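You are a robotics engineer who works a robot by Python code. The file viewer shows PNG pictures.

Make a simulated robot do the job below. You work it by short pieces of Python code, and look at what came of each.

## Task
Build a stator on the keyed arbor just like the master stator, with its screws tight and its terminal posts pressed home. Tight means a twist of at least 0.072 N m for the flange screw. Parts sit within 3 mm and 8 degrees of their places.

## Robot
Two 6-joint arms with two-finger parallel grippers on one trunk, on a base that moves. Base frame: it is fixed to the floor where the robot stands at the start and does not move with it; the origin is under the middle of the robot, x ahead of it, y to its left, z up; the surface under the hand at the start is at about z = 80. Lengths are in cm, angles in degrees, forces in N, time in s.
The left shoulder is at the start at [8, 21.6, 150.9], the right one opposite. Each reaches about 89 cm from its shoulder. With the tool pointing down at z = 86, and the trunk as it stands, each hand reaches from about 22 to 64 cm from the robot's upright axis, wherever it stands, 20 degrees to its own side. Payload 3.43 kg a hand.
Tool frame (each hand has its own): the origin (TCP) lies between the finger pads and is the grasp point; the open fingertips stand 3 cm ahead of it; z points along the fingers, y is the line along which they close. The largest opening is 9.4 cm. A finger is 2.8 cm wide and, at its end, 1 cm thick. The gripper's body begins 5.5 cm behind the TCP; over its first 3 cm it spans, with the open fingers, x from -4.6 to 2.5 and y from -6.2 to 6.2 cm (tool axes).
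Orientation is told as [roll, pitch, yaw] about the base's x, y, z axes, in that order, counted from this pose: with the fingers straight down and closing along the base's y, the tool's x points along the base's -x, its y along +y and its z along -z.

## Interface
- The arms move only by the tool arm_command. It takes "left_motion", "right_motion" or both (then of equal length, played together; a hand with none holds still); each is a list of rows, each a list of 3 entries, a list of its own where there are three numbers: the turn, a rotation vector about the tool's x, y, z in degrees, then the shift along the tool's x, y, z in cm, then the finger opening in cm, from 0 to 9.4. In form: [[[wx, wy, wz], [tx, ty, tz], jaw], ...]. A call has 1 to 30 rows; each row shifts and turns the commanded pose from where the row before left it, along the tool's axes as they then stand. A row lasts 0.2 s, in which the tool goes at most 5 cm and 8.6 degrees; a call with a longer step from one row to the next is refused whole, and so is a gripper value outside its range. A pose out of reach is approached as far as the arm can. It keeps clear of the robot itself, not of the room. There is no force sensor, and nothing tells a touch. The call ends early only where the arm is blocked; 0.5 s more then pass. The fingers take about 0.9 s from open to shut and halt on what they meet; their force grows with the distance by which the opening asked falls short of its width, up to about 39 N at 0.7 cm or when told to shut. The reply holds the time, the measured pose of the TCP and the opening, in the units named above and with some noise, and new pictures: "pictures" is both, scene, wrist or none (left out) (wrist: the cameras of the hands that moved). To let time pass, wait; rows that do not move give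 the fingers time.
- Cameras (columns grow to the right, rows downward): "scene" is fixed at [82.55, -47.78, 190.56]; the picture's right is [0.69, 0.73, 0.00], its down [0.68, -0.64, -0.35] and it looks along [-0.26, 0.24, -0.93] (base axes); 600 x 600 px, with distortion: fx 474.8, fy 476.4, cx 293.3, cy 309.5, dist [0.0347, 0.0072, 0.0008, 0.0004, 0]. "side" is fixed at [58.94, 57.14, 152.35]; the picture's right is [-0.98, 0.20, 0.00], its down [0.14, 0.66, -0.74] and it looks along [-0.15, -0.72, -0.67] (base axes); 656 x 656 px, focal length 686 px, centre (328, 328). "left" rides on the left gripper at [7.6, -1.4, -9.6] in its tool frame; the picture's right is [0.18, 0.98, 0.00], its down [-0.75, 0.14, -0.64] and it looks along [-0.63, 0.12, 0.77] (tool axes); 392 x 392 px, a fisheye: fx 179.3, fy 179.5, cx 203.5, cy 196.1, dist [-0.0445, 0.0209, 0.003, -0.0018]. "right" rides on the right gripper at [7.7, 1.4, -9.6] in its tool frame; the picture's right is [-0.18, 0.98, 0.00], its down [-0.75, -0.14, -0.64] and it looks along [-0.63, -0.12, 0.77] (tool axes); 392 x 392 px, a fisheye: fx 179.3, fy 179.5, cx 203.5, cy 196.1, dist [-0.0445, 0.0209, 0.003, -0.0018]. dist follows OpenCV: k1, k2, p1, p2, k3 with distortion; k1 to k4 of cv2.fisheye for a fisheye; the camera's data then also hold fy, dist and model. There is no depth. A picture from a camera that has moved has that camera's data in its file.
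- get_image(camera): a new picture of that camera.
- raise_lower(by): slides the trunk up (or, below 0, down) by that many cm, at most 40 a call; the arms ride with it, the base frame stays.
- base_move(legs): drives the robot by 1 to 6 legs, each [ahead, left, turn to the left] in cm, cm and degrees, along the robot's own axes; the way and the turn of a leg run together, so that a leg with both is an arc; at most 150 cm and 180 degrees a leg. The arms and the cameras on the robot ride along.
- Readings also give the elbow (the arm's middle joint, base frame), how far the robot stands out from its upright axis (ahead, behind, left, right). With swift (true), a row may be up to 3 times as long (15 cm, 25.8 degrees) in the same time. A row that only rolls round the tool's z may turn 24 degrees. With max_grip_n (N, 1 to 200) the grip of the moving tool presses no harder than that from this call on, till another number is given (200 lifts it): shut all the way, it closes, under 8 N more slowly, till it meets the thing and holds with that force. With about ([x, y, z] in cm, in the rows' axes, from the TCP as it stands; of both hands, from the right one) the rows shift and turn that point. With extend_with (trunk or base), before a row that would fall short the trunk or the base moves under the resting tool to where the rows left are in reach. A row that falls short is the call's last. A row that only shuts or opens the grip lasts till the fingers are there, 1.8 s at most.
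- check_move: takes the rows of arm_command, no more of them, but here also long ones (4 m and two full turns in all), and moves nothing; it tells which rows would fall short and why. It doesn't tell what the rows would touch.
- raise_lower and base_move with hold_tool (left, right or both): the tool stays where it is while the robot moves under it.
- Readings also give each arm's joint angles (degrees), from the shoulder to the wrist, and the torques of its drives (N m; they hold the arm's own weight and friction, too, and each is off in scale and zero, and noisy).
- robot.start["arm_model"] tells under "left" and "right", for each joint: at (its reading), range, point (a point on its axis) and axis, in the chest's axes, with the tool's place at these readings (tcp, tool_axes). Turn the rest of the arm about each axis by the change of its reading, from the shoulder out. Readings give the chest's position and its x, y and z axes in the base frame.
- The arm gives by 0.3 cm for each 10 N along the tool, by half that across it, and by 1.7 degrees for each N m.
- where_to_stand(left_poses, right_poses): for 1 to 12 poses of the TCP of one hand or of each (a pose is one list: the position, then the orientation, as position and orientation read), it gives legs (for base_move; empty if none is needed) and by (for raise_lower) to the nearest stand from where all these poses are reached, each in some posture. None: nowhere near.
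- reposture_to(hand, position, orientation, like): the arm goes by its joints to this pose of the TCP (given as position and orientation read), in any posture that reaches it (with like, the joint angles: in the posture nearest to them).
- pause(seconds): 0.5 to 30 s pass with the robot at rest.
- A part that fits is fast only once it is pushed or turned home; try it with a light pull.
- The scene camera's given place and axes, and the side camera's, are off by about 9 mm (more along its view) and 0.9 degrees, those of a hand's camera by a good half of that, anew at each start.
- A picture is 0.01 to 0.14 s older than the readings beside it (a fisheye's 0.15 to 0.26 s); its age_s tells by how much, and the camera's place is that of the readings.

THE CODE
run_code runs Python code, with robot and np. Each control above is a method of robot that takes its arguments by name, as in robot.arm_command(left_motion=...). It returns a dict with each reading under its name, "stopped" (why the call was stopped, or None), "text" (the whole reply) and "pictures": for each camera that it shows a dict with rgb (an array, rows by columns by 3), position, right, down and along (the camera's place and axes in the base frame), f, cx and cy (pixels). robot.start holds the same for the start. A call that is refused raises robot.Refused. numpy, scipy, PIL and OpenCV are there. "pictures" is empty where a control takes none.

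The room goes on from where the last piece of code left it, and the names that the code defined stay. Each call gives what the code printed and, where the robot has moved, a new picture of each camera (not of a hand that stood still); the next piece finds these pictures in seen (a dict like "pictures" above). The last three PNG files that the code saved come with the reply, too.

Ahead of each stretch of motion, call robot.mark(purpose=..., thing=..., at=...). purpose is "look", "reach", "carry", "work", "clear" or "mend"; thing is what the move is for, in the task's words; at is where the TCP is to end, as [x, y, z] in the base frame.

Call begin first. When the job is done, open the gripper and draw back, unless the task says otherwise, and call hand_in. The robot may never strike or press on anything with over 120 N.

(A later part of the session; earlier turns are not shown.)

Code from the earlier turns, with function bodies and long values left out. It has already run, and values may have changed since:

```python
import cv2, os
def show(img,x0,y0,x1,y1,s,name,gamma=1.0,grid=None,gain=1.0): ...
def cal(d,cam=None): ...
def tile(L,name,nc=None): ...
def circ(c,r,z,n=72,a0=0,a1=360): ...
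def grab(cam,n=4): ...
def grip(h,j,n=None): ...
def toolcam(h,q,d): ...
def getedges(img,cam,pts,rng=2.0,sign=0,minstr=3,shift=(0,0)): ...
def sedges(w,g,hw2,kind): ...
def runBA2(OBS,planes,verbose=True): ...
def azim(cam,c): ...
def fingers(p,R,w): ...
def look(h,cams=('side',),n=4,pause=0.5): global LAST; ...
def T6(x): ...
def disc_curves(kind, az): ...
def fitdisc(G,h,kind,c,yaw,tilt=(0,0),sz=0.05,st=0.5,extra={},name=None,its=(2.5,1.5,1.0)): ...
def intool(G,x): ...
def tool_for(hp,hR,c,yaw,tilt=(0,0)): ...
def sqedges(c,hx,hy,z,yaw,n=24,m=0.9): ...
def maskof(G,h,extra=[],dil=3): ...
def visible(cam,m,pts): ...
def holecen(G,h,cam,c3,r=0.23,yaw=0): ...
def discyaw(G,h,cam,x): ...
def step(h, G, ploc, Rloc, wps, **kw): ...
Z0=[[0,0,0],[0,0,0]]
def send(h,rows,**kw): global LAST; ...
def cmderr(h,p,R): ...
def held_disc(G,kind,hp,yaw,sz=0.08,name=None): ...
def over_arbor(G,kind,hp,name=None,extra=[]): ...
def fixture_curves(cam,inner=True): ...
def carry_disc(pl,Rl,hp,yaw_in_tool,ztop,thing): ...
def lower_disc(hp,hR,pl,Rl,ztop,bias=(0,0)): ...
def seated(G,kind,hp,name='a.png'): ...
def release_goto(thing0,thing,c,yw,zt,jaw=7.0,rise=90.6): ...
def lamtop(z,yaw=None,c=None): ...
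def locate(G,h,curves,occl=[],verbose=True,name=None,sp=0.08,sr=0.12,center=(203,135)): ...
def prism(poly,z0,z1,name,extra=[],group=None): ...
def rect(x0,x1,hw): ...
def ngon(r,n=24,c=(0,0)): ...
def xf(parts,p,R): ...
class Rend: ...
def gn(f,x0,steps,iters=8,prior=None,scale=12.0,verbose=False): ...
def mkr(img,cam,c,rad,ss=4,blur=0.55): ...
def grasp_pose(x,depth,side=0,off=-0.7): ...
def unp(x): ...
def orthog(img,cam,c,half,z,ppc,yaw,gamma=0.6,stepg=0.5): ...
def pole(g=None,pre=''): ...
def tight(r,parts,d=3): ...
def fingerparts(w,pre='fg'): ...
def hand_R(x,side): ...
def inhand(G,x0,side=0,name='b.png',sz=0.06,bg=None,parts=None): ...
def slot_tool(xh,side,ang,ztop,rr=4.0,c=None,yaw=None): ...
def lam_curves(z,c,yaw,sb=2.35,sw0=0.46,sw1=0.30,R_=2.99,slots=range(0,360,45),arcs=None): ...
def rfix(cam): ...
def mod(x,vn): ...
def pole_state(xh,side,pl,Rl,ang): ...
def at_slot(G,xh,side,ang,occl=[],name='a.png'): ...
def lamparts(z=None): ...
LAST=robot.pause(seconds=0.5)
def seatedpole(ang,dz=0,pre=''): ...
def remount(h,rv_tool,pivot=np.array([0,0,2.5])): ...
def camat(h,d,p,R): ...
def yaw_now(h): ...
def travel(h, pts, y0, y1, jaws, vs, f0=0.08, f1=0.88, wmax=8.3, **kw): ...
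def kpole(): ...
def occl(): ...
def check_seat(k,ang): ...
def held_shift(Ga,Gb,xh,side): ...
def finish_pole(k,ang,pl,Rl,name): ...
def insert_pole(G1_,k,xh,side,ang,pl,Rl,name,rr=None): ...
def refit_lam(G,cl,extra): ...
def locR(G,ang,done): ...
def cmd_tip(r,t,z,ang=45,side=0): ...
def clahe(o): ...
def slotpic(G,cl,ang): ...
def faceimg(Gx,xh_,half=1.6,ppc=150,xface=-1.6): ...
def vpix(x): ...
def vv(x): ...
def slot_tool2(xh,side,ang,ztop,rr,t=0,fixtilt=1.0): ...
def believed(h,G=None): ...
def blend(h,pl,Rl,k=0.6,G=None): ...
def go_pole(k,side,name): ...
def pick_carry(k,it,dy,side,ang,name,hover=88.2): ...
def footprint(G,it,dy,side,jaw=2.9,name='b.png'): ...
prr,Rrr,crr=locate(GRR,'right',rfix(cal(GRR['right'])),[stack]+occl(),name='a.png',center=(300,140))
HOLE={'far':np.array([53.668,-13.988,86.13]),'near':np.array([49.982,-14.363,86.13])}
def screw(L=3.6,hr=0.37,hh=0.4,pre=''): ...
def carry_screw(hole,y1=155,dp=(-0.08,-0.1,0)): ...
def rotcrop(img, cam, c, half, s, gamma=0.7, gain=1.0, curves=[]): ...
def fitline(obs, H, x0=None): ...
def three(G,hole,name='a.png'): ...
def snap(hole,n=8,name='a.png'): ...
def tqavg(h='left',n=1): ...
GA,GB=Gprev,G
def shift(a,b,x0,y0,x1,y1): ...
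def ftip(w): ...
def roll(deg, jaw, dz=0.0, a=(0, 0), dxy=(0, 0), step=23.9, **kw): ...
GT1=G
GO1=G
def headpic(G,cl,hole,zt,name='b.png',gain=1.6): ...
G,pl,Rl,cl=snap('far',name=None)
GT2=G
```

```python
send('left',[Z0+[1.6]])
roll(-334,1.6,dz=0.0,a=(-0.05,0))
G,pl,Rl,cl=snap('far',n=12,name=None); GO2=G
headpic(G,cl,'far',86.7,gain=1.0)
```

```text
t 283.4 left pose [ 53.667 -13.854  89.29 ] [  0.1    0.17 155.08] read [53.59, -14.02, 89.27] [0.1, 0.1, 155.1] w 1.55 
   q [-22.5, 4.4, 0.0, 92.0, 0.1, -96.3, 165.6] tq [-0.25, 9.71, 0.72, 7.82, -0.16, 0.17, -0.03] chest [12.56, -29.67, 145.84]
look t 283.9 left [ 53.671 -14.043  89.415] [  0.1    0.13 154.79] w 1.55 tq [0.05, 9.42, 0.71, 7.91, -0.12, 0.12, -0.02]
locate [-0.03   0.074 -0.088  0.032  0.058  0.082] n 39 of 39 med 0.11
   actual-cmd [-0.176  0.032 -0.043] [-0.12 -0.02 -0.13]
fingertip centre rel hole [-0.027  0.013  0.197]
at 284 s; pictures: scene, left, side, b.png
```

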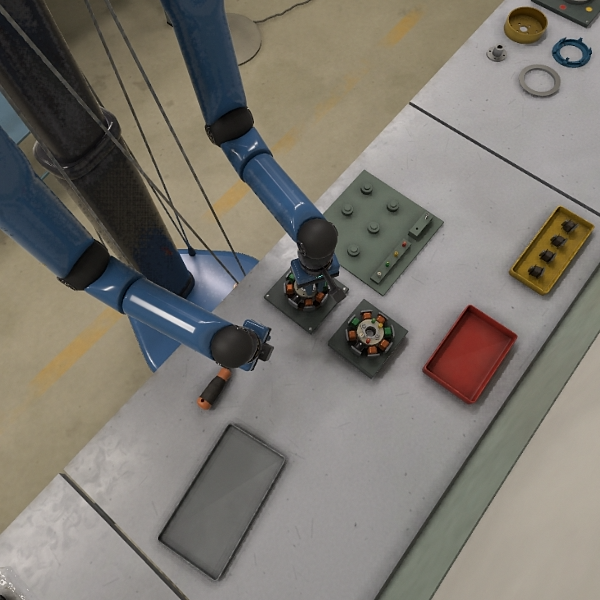

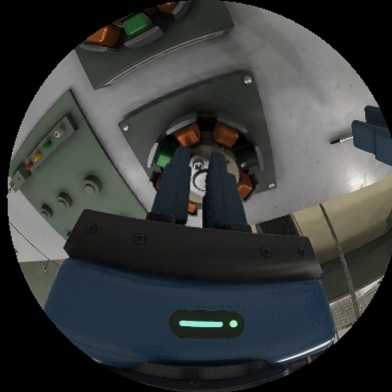

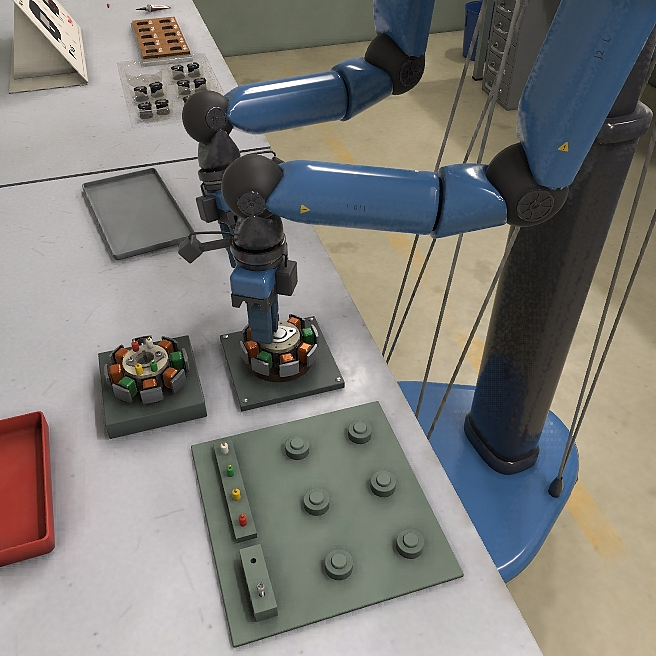

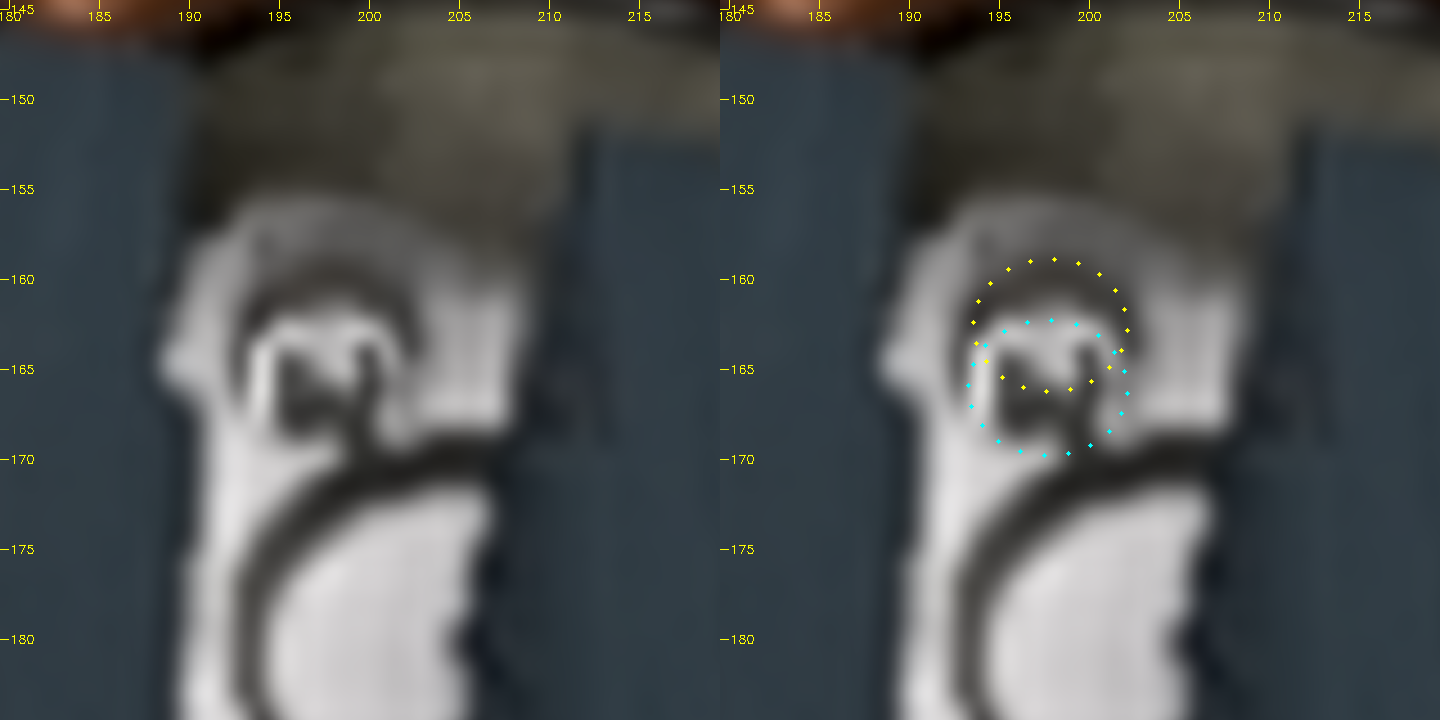

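```python
grip('left',0.0,15)
roll(334,0,dz=0.0,a=(-0.05,0))
G,pl,Rl,cl=snap('far',name=None); GT3=G
tile([show(g['left']['avg'],182,145,217,180,14,None,0.8,gain=2.5,grid=5) for g in(GT1,GT2,GT3)],'a.png',3)
```

```text
t 285.5 left pose [ 53.688 -14.041  89.395] [  0.14   0.06 154.75] read [53.6, -14.03, 89.25] [0.2, 0.2, 154.8] w 0.73 
   q [-22.6, 4.4, 0.0, 91.9, 0.1, -96.3, 165.3] tq [0.18, 10.84, 0.85, 8.66, -0.18, 0.24, 0.03] chest [12.57, -29.67, 145.84]
t 289.1 left pose [ 53.605 -14.069  89.353] [   0.03   -0.39 -178.89] read [53.61, -14.05, 89.23] [0.1, -0.3, -178.8] w 0.75 
   q [-22.6, 4.6, 0.0, 91.7, 0.1, -96.6, -168.2] tq [0.37, 11.72, 0.75, 9.91, -0.27, 0.34, 0.08] chest [12.58, -29.66, 145.84]
look t 289.6 left [ 53.606 -14.068  89.353] [   0.04   -0.39 -178.83] w 0.75 tq [0.5, 12.15, 0.81, 9.85, -0.29, 0.38, 0.06]
locate [ 0.081  0.037 -0.067  0.015 -0.101  0.129] n 45 of 45 med 0.09
   actual-cmd [-0.134 -0.052 -0.084] [-0.03  0.29  0.3 ]
fingertip centre rel hole [ 0.004 -0.045  0.156]
at 290 s; pictures: scene, left, side, a.png
```

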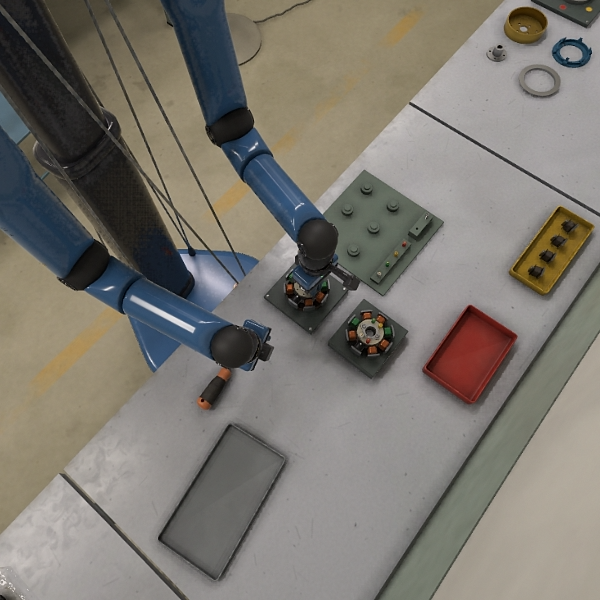

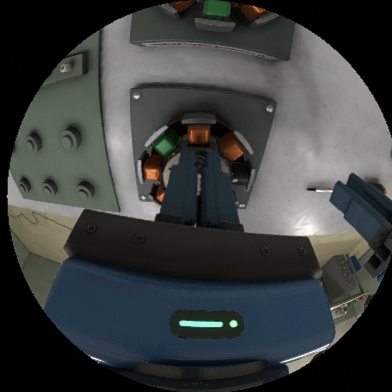

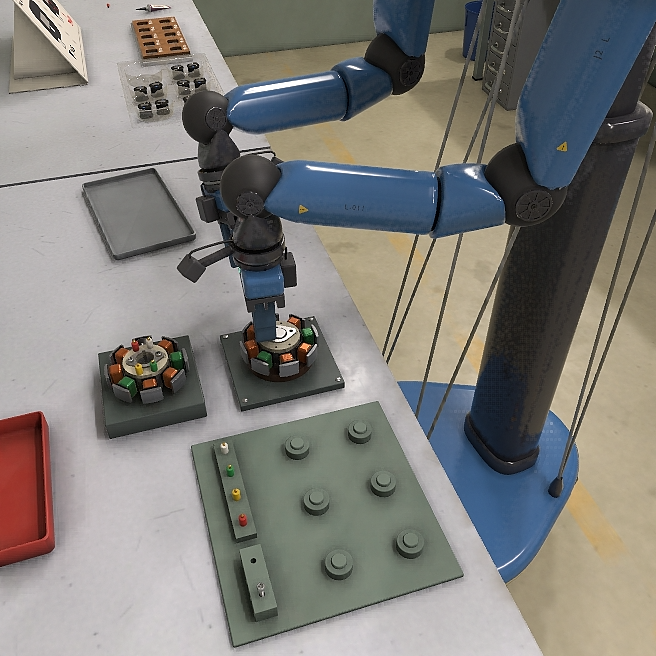

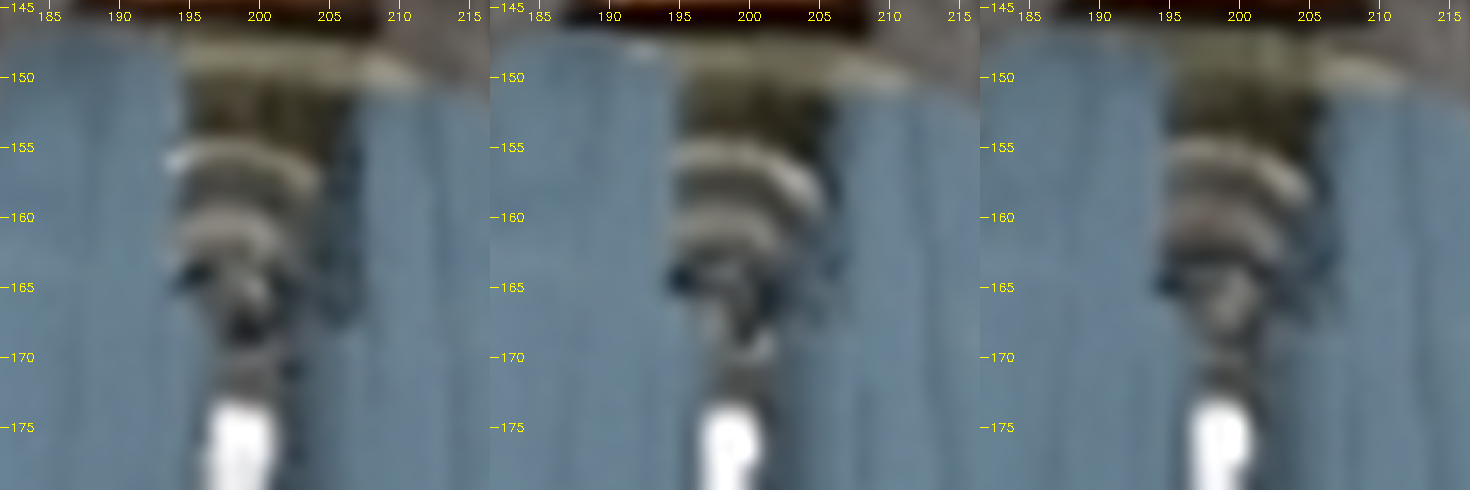

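```python
GO=[GO1,GO2]; GT=[GT1,GT2,GT3]
def cycle(hole,n=15,deg=334):
    send('left',[Z0+[1.6]]); roll(-deg,1.6,a=(-0.05,0))
    G,pl,Rl,cl=snap(hole,n=10,name=None); GO.append(G); headpic(G,cl,hole,86.55,gain=1.0)
    grip('left',0.0,n); roll(deg,0,a=(-0.05,0))
    G,pl,Rl,cl=snap(hole,name=None); GT.append(G)
    tile([show(g['left']['avg'],182,145,217,180,14,None,0.8,gain=2.5,grid=5) for g in GT[-3:]],'a.png',3)
    return G,pl,Rl,cl
G,pl,Rl,cl=cycle('far')
```

```text
t 294.3 left pose [ 53.644 -14.094  89.416] [  0.27   0.23 155.08] read [53.58, -14.05, 89.26] [0.3, 0.1, 155.0] w 1.55 
   q [-22.5, 4.3, 0.0, 92.1, 0.3, -96.4, 165.6] tq [0.31, 9.92, 0.72, 7.6, -0.08, 0.23, 0.09] chest [12.56, -29.67, 145.84]
look t 294.8 left [ 53.695 -14.006  89.353] [  0.21   0.17 154.89] w 1.55 tq [0.11, 9.74, 0.6, 7.91, -0.12, 0.13, -0.02]
locate [-0.105 -0.008 -0.053  0.03   0.076  0.104] n 39 of 39 med 0.11
   actual-cmd [-0.226 -0.013 -0.07 ] [-0.23  0.01 -0.01]
fingertip centre rel hole [-0.079 -0.038  0.17 ]
t 295.7 left pose [ 53.722 -13.994  89.385] [  0.21   0.15 154.88] read [53.63, -14.04, 89.24] [0.3, 0.1, 154.9] w 0.81 
   q [-22.5, 4.4, 0.0, 91.9, 0.3, -96.3, 165.4] tq [0.27, 9.81, 0.79, 7.45, -0.09, 0.21, 0.01] chest [12.54, -29.67, 145.85]
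t 298.9 left pose [ 53.738 -13.944  89.231] [  -0.11   -0.25 -179.2 ] read [53.68, -14.0, 89.15] [-0.1, -0.3, -179.1] w 0.77 
   q [-22.7, 4.6, 0.0, 91.7, -0.1, -96.6, -168.4] tq [0.59, 9.66, 0.93, 7.5, -0.14, 0.25, 0.05] chest [12.54, -29.67, 145.85]
look t 299.4 left [ 53.674 -14.101  89.222] [  -0.1    -0.26 -178.93] w 0.77 tq [0.23, 9.47, 0.85, 7.8, -0.2, 0.24, 0.07]
locate [ 0.035  0.082  0.084 -0.007 -0.044  0.121] n 42 of 42 med 0.1
   actual-cmd [-0.111 -0.04  -0.064] [0.09 0.22 0.2 ]
fingertip centre rel hole [ 0.03  -0.027  0.177]
at 299 s; pictures: scene, side, b.png, a.png
```

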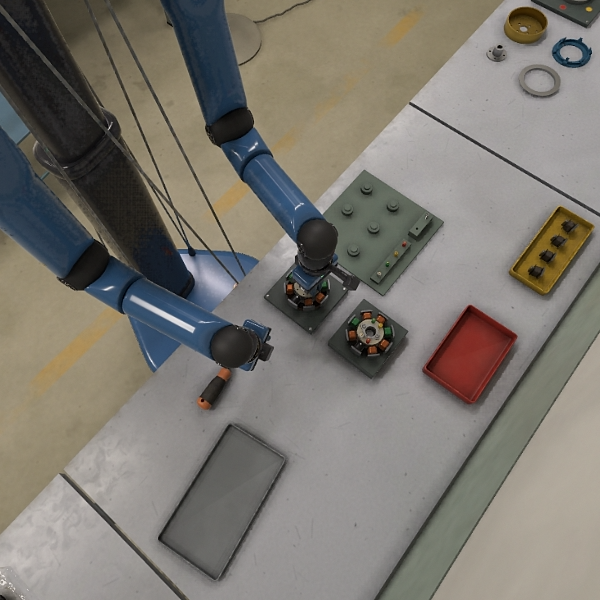

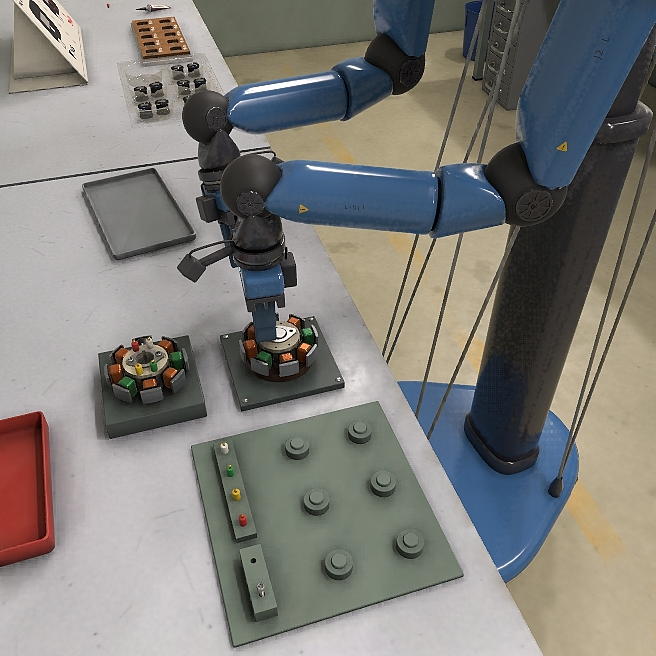

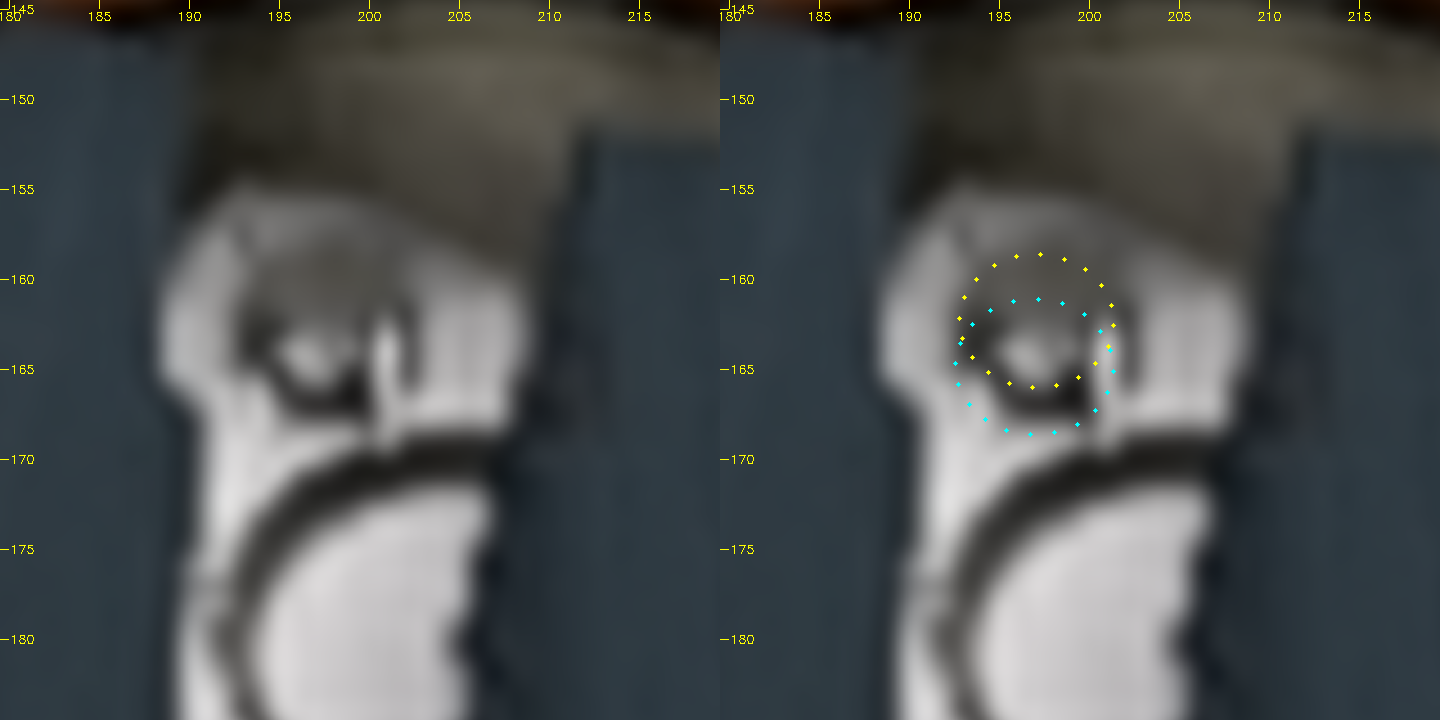

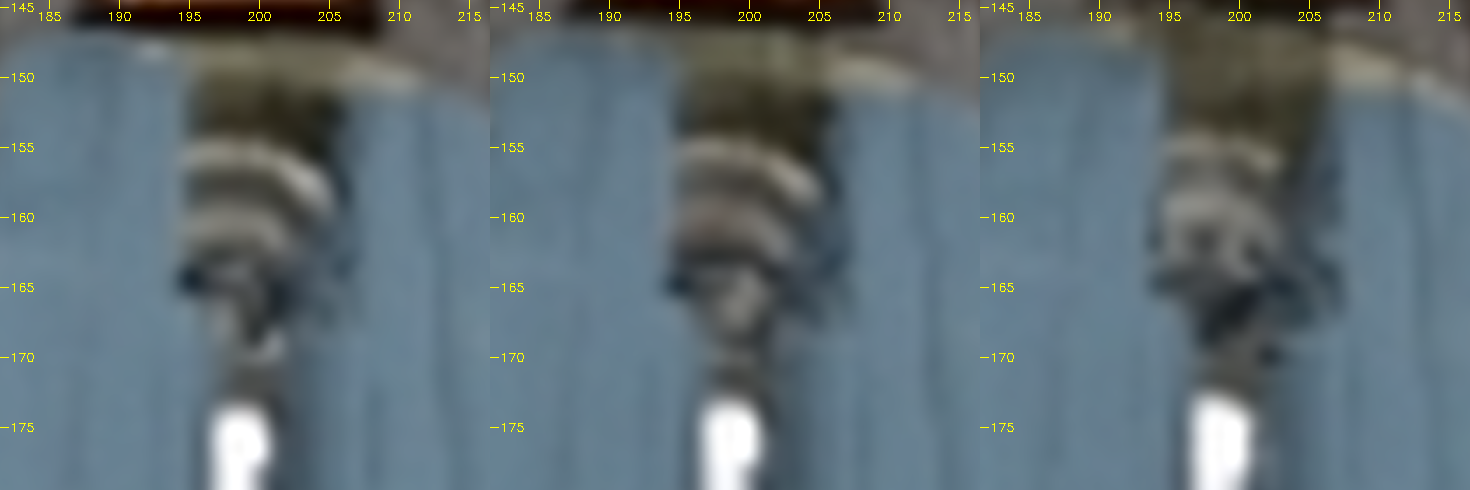

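```python
send('left',[Z0+[1.6]]); roll(-334,1.6,dz=0.03,a=(-0.05,0),dxy=(0.04,0.03))
G,pl,Rl,cl=snap('far',n=12,name=None); GO.append(G); headpic(G,cl,'far',86.53,gain=1.0)
tile([show(g['left']['avg'],185,150,212,177,14,None,0.8,gain=1.0,grid=5) for g in GO],'a.png',4)
for n,b in dict(g45=(250,350,274,372),o90=(278,350,302,374),o135=(300,342,320,366),g180=(298,326,318,344),o225=(286,313,306,326),flange=(282,326,296,340)).items(): print(n,[shift(GA['side']['avg'],g['side']['avg'],*b)[0].tolist() for g in GO])
```

```text
t 303.5 left pose [ 53.879 -14.091  89.222] [  0.22   0.03 155.  ] read [53.73, -13.97, 89.17] [0.2, -0.1, 155.1] w 1.59 
   q [-22.5, 4.6, 0.0, 91.7, 0.2, -96.4, 165.6] tq [0.0, 10.01, 0.7, 7.64, -0.1, 0.2, 0.01] chest [12.56, -29.67, 145.84]
look t 304.0 left [ 53.573 -14.009  89.329] [  0.29  -0.01 154.84] w 1.59 tq [0.02, 9.56, 0.82, 8.05, -0.11, 0.11, -0.01]
locate [ 0.1    0.035 -0.016  0.058 -0.013  0.102] n 40 of 40 med 0.11
   actual-cmd [-0.183 -0.003 -0.027] [-0.2   0.12 -0.06]
fingertip centre rel hole [-0.002  0.003  0.183]
g45 [[-0.12999999523162842, 0.27000001072883606], [-0.07000000029802322, 0.09000000357627869], [-0.6899999976158142, 0.25], [-0.6000000238418579, 0.25]]
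o90 [[1.0, 1.100000023841858], [0.5400000214576721, 0.8999999761581421], [0.25999999046325684, 0.5], [0.27000001072883606, 0.5299999713897705]]
o135 [[0.9599999785423279, 0.23999999463558197], [0.8299999833106995, 0.2199999988079071], [0.3400000035762787, 0.25999999046325684], [0.3700000047683716, 0.23999999463558197]]
g180 [[0.7200000286102295, -0.019999999552965164], [0.6800000071525574, -0.03999999910593033], [0.47999998927116394, -0.019999999552965164], [0.5400000214576721, 0.019999999552965164]]
o225 [[0.75, 0.38999998569488525], [0.7099999785423279, 0.38999998569488525], [0.6100000143051147, 0.4300000071525574], [0.6299999952316284, 0.4399999976158142]]
flange [[-0.029999999329447746, -0.05000000074505806], [-0.03999999910593033, -0.05000000074505806], [-0.029999999329447746, -0.03999999910593033], [-0.05000000074505806, -0.05000000074505806]]
at 304 s; pictures: scene, left, side, b.png, a.png
```

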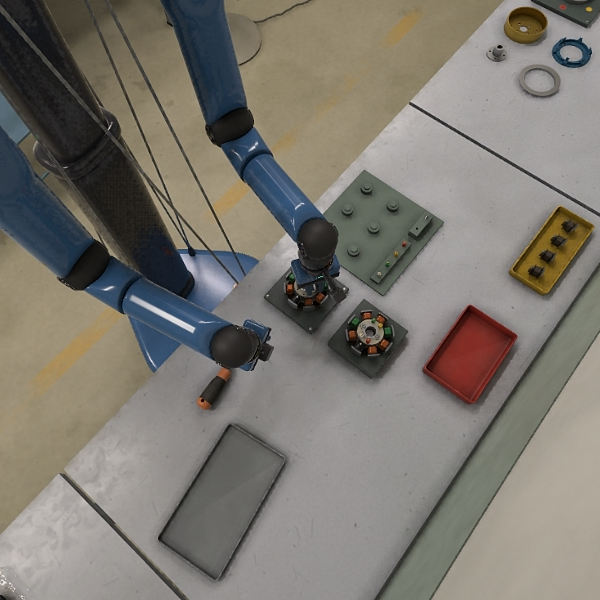

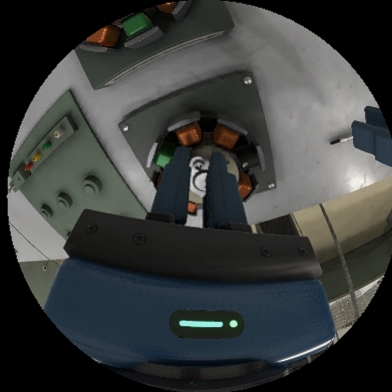

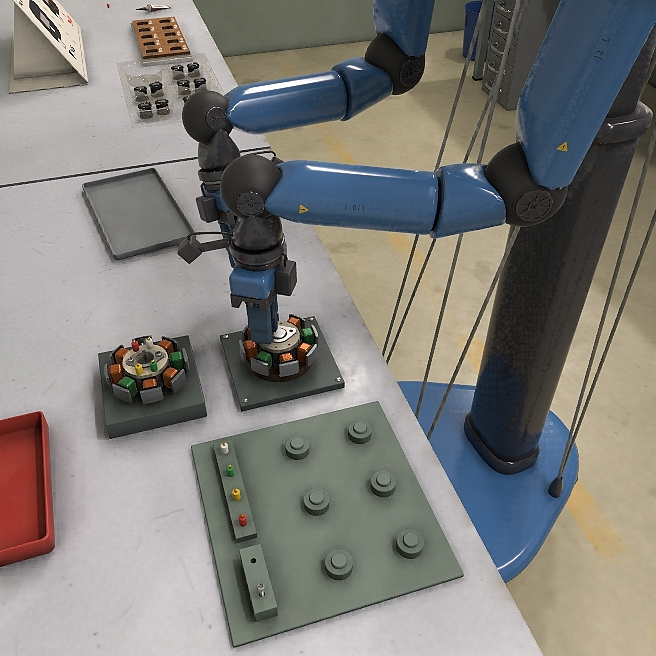

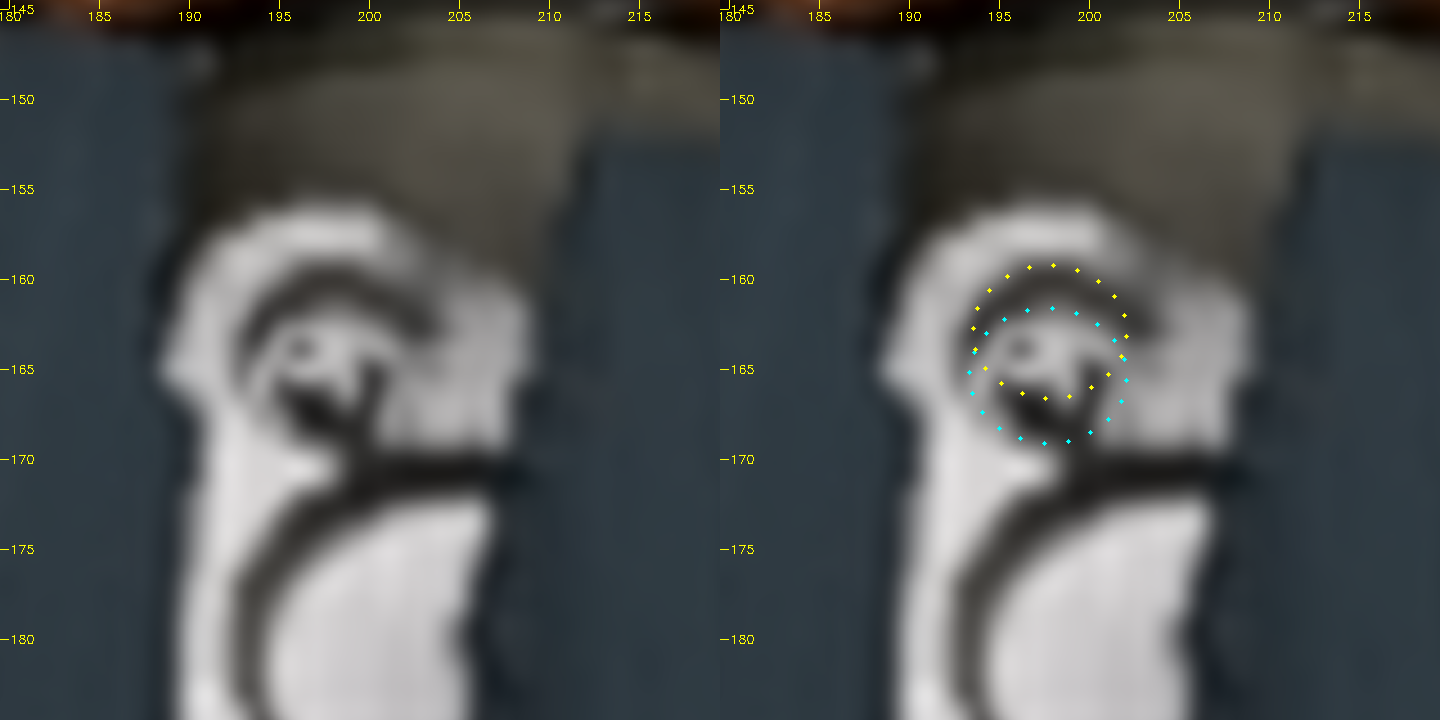

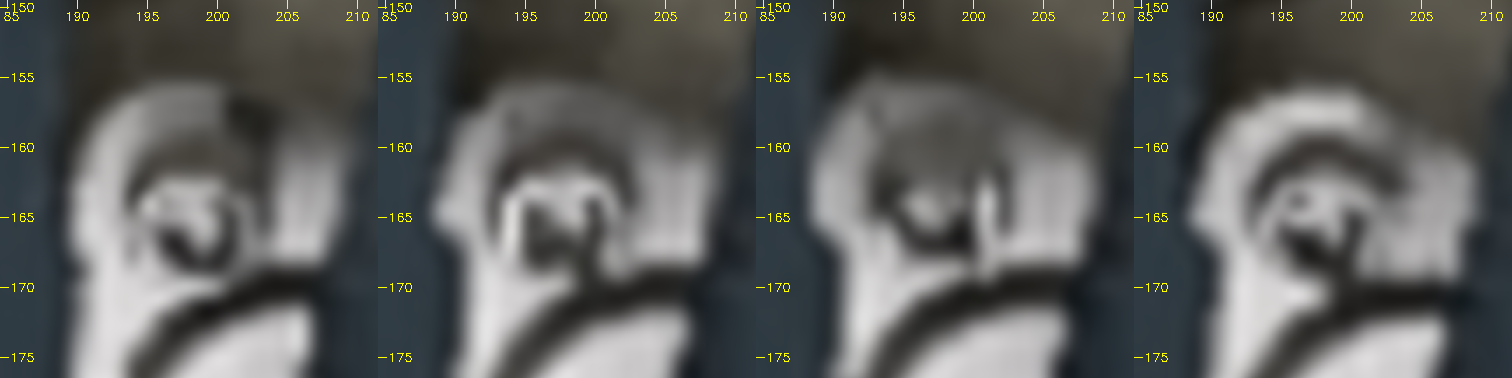

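```python
grip('left',0.0,35); IM=[grab('left',6)['avg']]
for i in range(3):
    roll(22,0,a=(-0.05,0)); IM.append(grab('left',6)['avg'])
    if LAST['left_width']<0.5: break
G,pl,Rl,cl=snap('far',name=None)
tile([show(g,187,152,212,177,14,None,0.8,gain=1.6,grid=5) for g in IM],'a.png',4)
```

```text
t 305.1 left pose [ 53.544 -13.991  89.374] [  0.39  -0.03 154.83] read [53.5, -13.94, 89.36] [0.3, -0.1, 154.8] w 0.77 
   q [-22.5, 4.6, 0.0, 91.8, 0.3, -96.5, 165.3] tq [0.04, 9.84, 0.88, 7.36, -0.19, 0.04, 0.06] chest [12.53, -29.67, 145.85]
t 305.7 left pose [ 53.791 -14.068  89.278] [  0.18  -0.02 132.97] read [53.49, -13.98, 89.36] [0.2, 0.0, 133.0] w 0.77 
   q [-22.7, 4.6, 0.0, 91.8, 0.1, -96.6, 143.6] tq [-0.52, 8.44, 0.79, 7.77, 0.15, -0.01, 0.05] chest [12.57, -29.64, 145.84]
t 306.5 left pose [ 53.693 -14.139  89.353] [  0.31  -0.04 111.05] read [53.47, -14.0, 89.35] [0.2, -0.1, 111.1] w 0.77 
   q [-22.7, 4.6, 0.0, 91.7, 0.0, -96.6, 121.8] tq [0.02, 9.74, 0.76, 7.64, -0.14, 0.16, -0.03] chest [12.54, -29.67, 145.84]
t 307.2 left pose [ 53.574 -14.251  89.289] [ 0.16  0.19 89.13] read [53.64, -14.08, 89.23] [0.0, 0.0, 89.1] w 0.77 
   q [-22.6, 4.5, 0.0, 91.9, 0.1, -96.5, 99.8] tq [0.02, 10.0, 0.84, 7.85, -0.14, 0.18, 0.07] chest [12.54, -29.68, 145.84]
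look t 307.7 left [ 53.579 -14.251  89.288] [ 0.17  0.2  89.09] w 0.77 tq [0.16, 9.35, 0.78, 7.9, -0.1, 0.22, 0.06]
locate [ 0.051  0.302  0.049  0.052 -0.027 -0.032] n 66 of 66 med 0.12
   actual-cmd [-0.179  0.051 -0.004] [-0.14  0.14  0.06]
fingertip centre rel hole [-0.045  0.031  0.206]
at 308 s; pictures: scene, left, side, a.png
```

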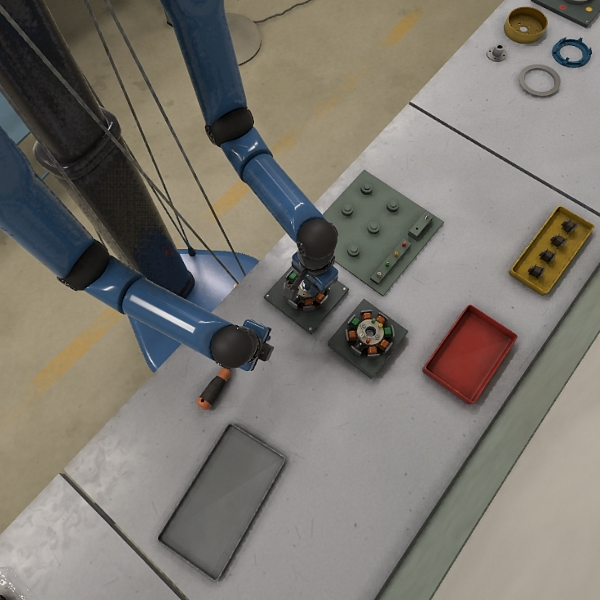

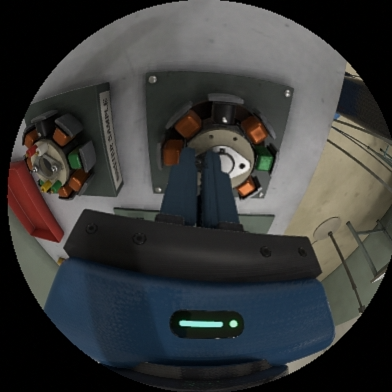

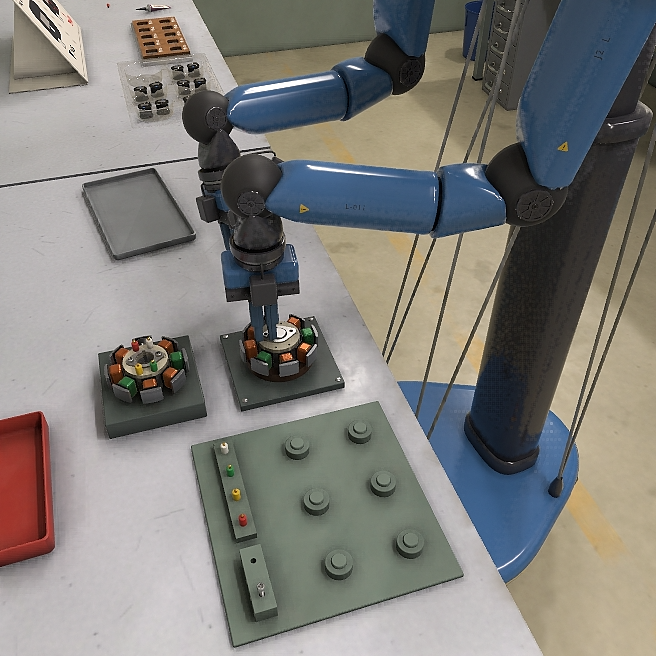

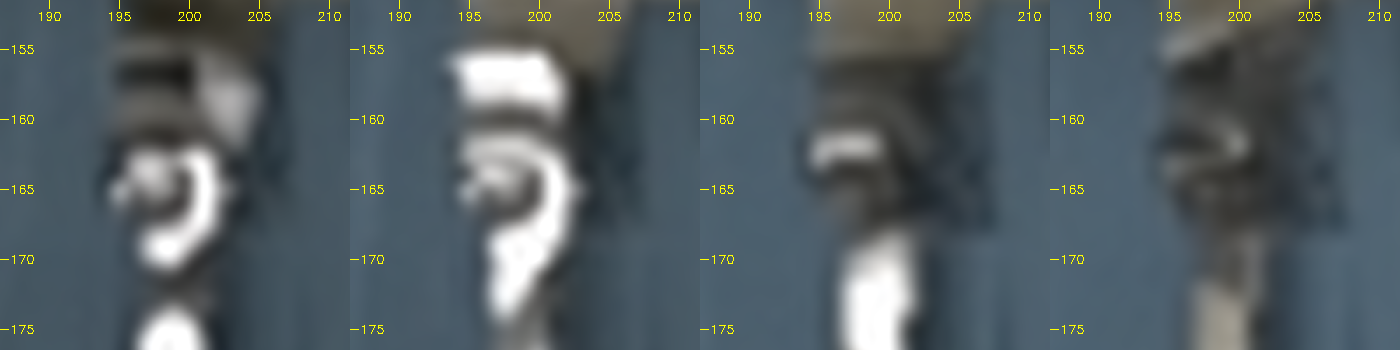

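```python
for i in range(4):
    roll(67,0,a=(-0.05,0))
    if LAST['left_width']<0.5 or abs(LAST['left_width']-0.77)>0.025 or abs(LAST['left_joint torques'][6]-0.05)>0.09: break
G,pl,Rl,cl=snap('far',name='a.png')
```

```text
t 309.2 left pose [ 53.454 -13.92   89.349] [ 0.21  0.27 21.82] read [53.62, -14.03, 89.21] [0.2, 0.3, 21.8] w 0.77 
   q [-22.7, 4.5, 0.0, 91.9, -0.1, -96.6, 32.6] tq [-0.02, 10.53, 0.95, 8.49, -0.08, 0.1, 0.09] chest [12.57, -29.66, 145.84]
t 310.3 left pose [ 53.669 -13.983  89.308] [ -0.11   0.14 -44.93] read [53.52, -13.99, 89.38] [-0.2, 0.1, -45.0] w 0.0 
   q [-22.5, 4.4, 0.0, 92.1, 0.1, -96.7, -34.4] tq [0.35, 9.68, 0.83, 7.18, 0.15, 0.24, -0.04] chest [12.55, -29.68, 145.84]
look t 310.8 left [ 53.677 -13.986  89.315] [ -0.16   0.08 -44.83] w 0.0 tq [-0.02, 9.57, 0.83, 7.61, -0.09, 0.17, 0.09]
locate [-0.012  0.013  0.139  0.096 -0.065 -0.041] n 65 of 65 med 0.05
   actual-cmd [-0.111 -0.059  0.114] [0.04 0.11 0.13]
fingertip centre rel hole [-0.009  0.016  0.324]
at 311 s; pictures: scene, left, side, a.png
```

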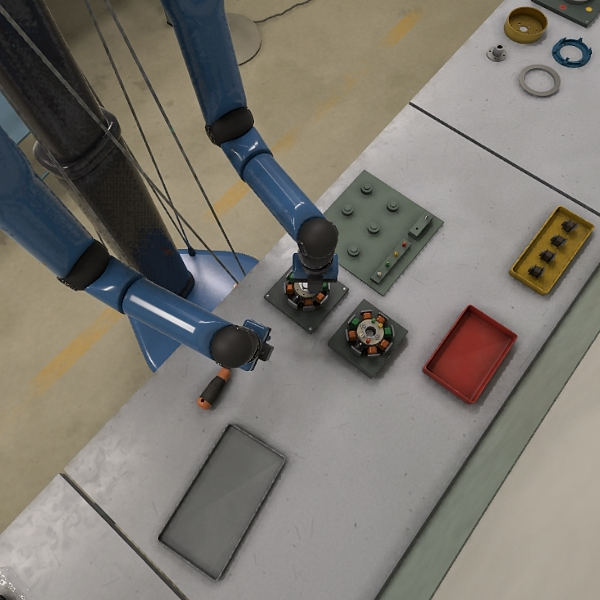

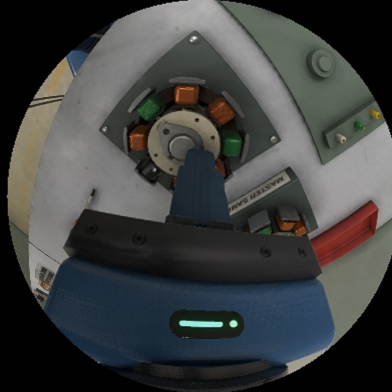

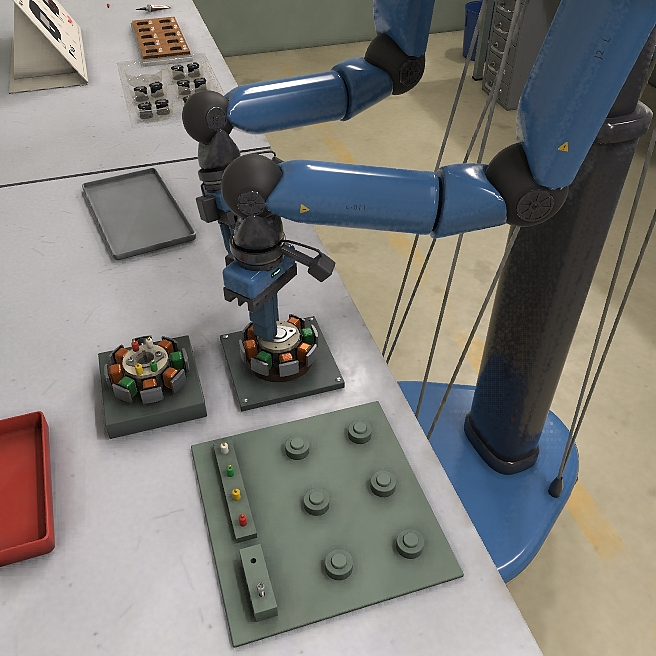

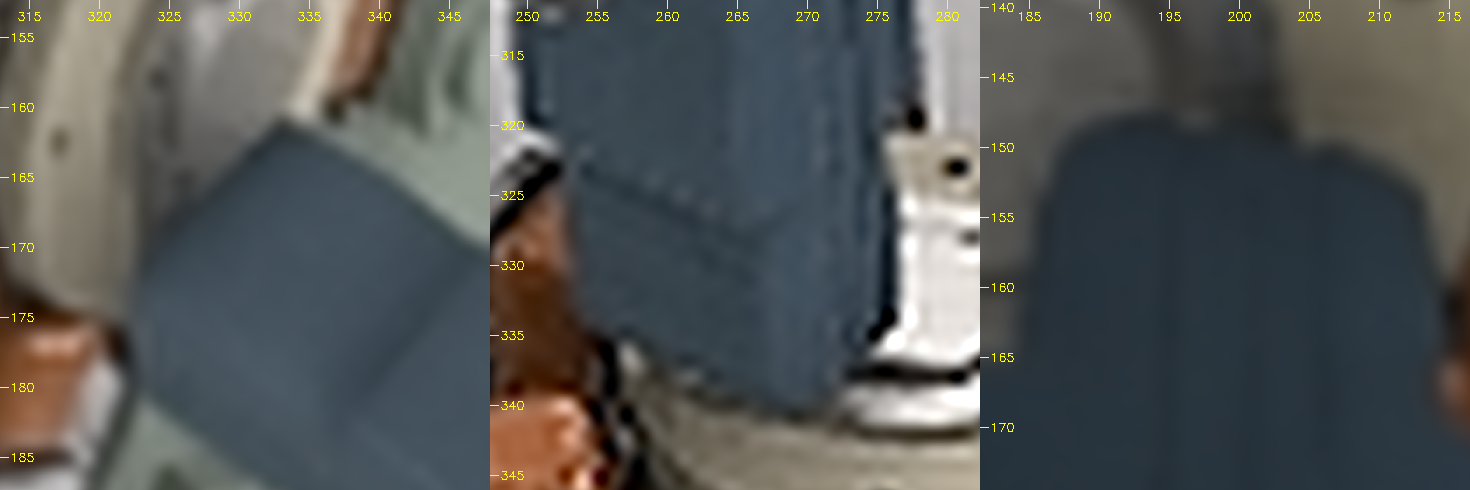

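```python
robot.mark(purpose='work',thing='flange screw',at=[*HOLE['far'][:2],89.2])
send('left',[Z0+[1.6]]); roll(-135,1.6,dz=0.0,a=(-0.05,0))
G,pl,Rl,cl=snap('far',n=12,name='a.png'); G['side']=grab('side',12); GP=G; headpic(G,cl,'far',86.5,gain=1.6)
P_=xf(ftip(G['w']),pl,Rl)+xf(screw(0.1,0.38),np.r_[HOLE['far'][:2],86.53],np.eye(3))
T=[]
for cam,img in((crr,G['right']['avg']),(cal(G['side']),G['side']['avg'])):
    uv=cam.proj(HOLE['far']+[0,0,.5]); r=Rend(img,cam,int(uv[0])-16,int(uv[1])-16,33,33,6,0.35); r.lines=True; T+=r.pic(P_,18,0.7)
tile(T,'c.png',2)
```

```text
t 313.2 left pose [ 53.615 -14.156  89.346] [ 0.01  0.11 90.29] read [53.62, -14.07, 89.31] [0.0, 0.1, 90.2] w 1.6 
   q [-22.7, 4.3, 0.0, 92.1, 0.0, -96.5, 101.0] tq [0.04, 9.9, 0.69, 7.59, -0.06, 0.2, -0.04] chest [12.56, -29.67, 145.84]
look t 313.7 left [ 53.527 -14.078  89.32 ] [ 0.05  0.16 90.08] w 1.6 tq [0.02, 9.32, 0.83, 7.86, -0.07, 0.11, -0.03]
locate [ 0.08   0.152  0.051  0.081 -0.004  0.032] n 59 of 62 med 0.12
   actual-cmd [-0.204  0.074  0.031] [-0.08  0.05  0.11]
fingertip centre rel hole [-0.064  0.058  0.241]
at 314 s; pictures: scene, left, side, a.png, b.png, c.png
```

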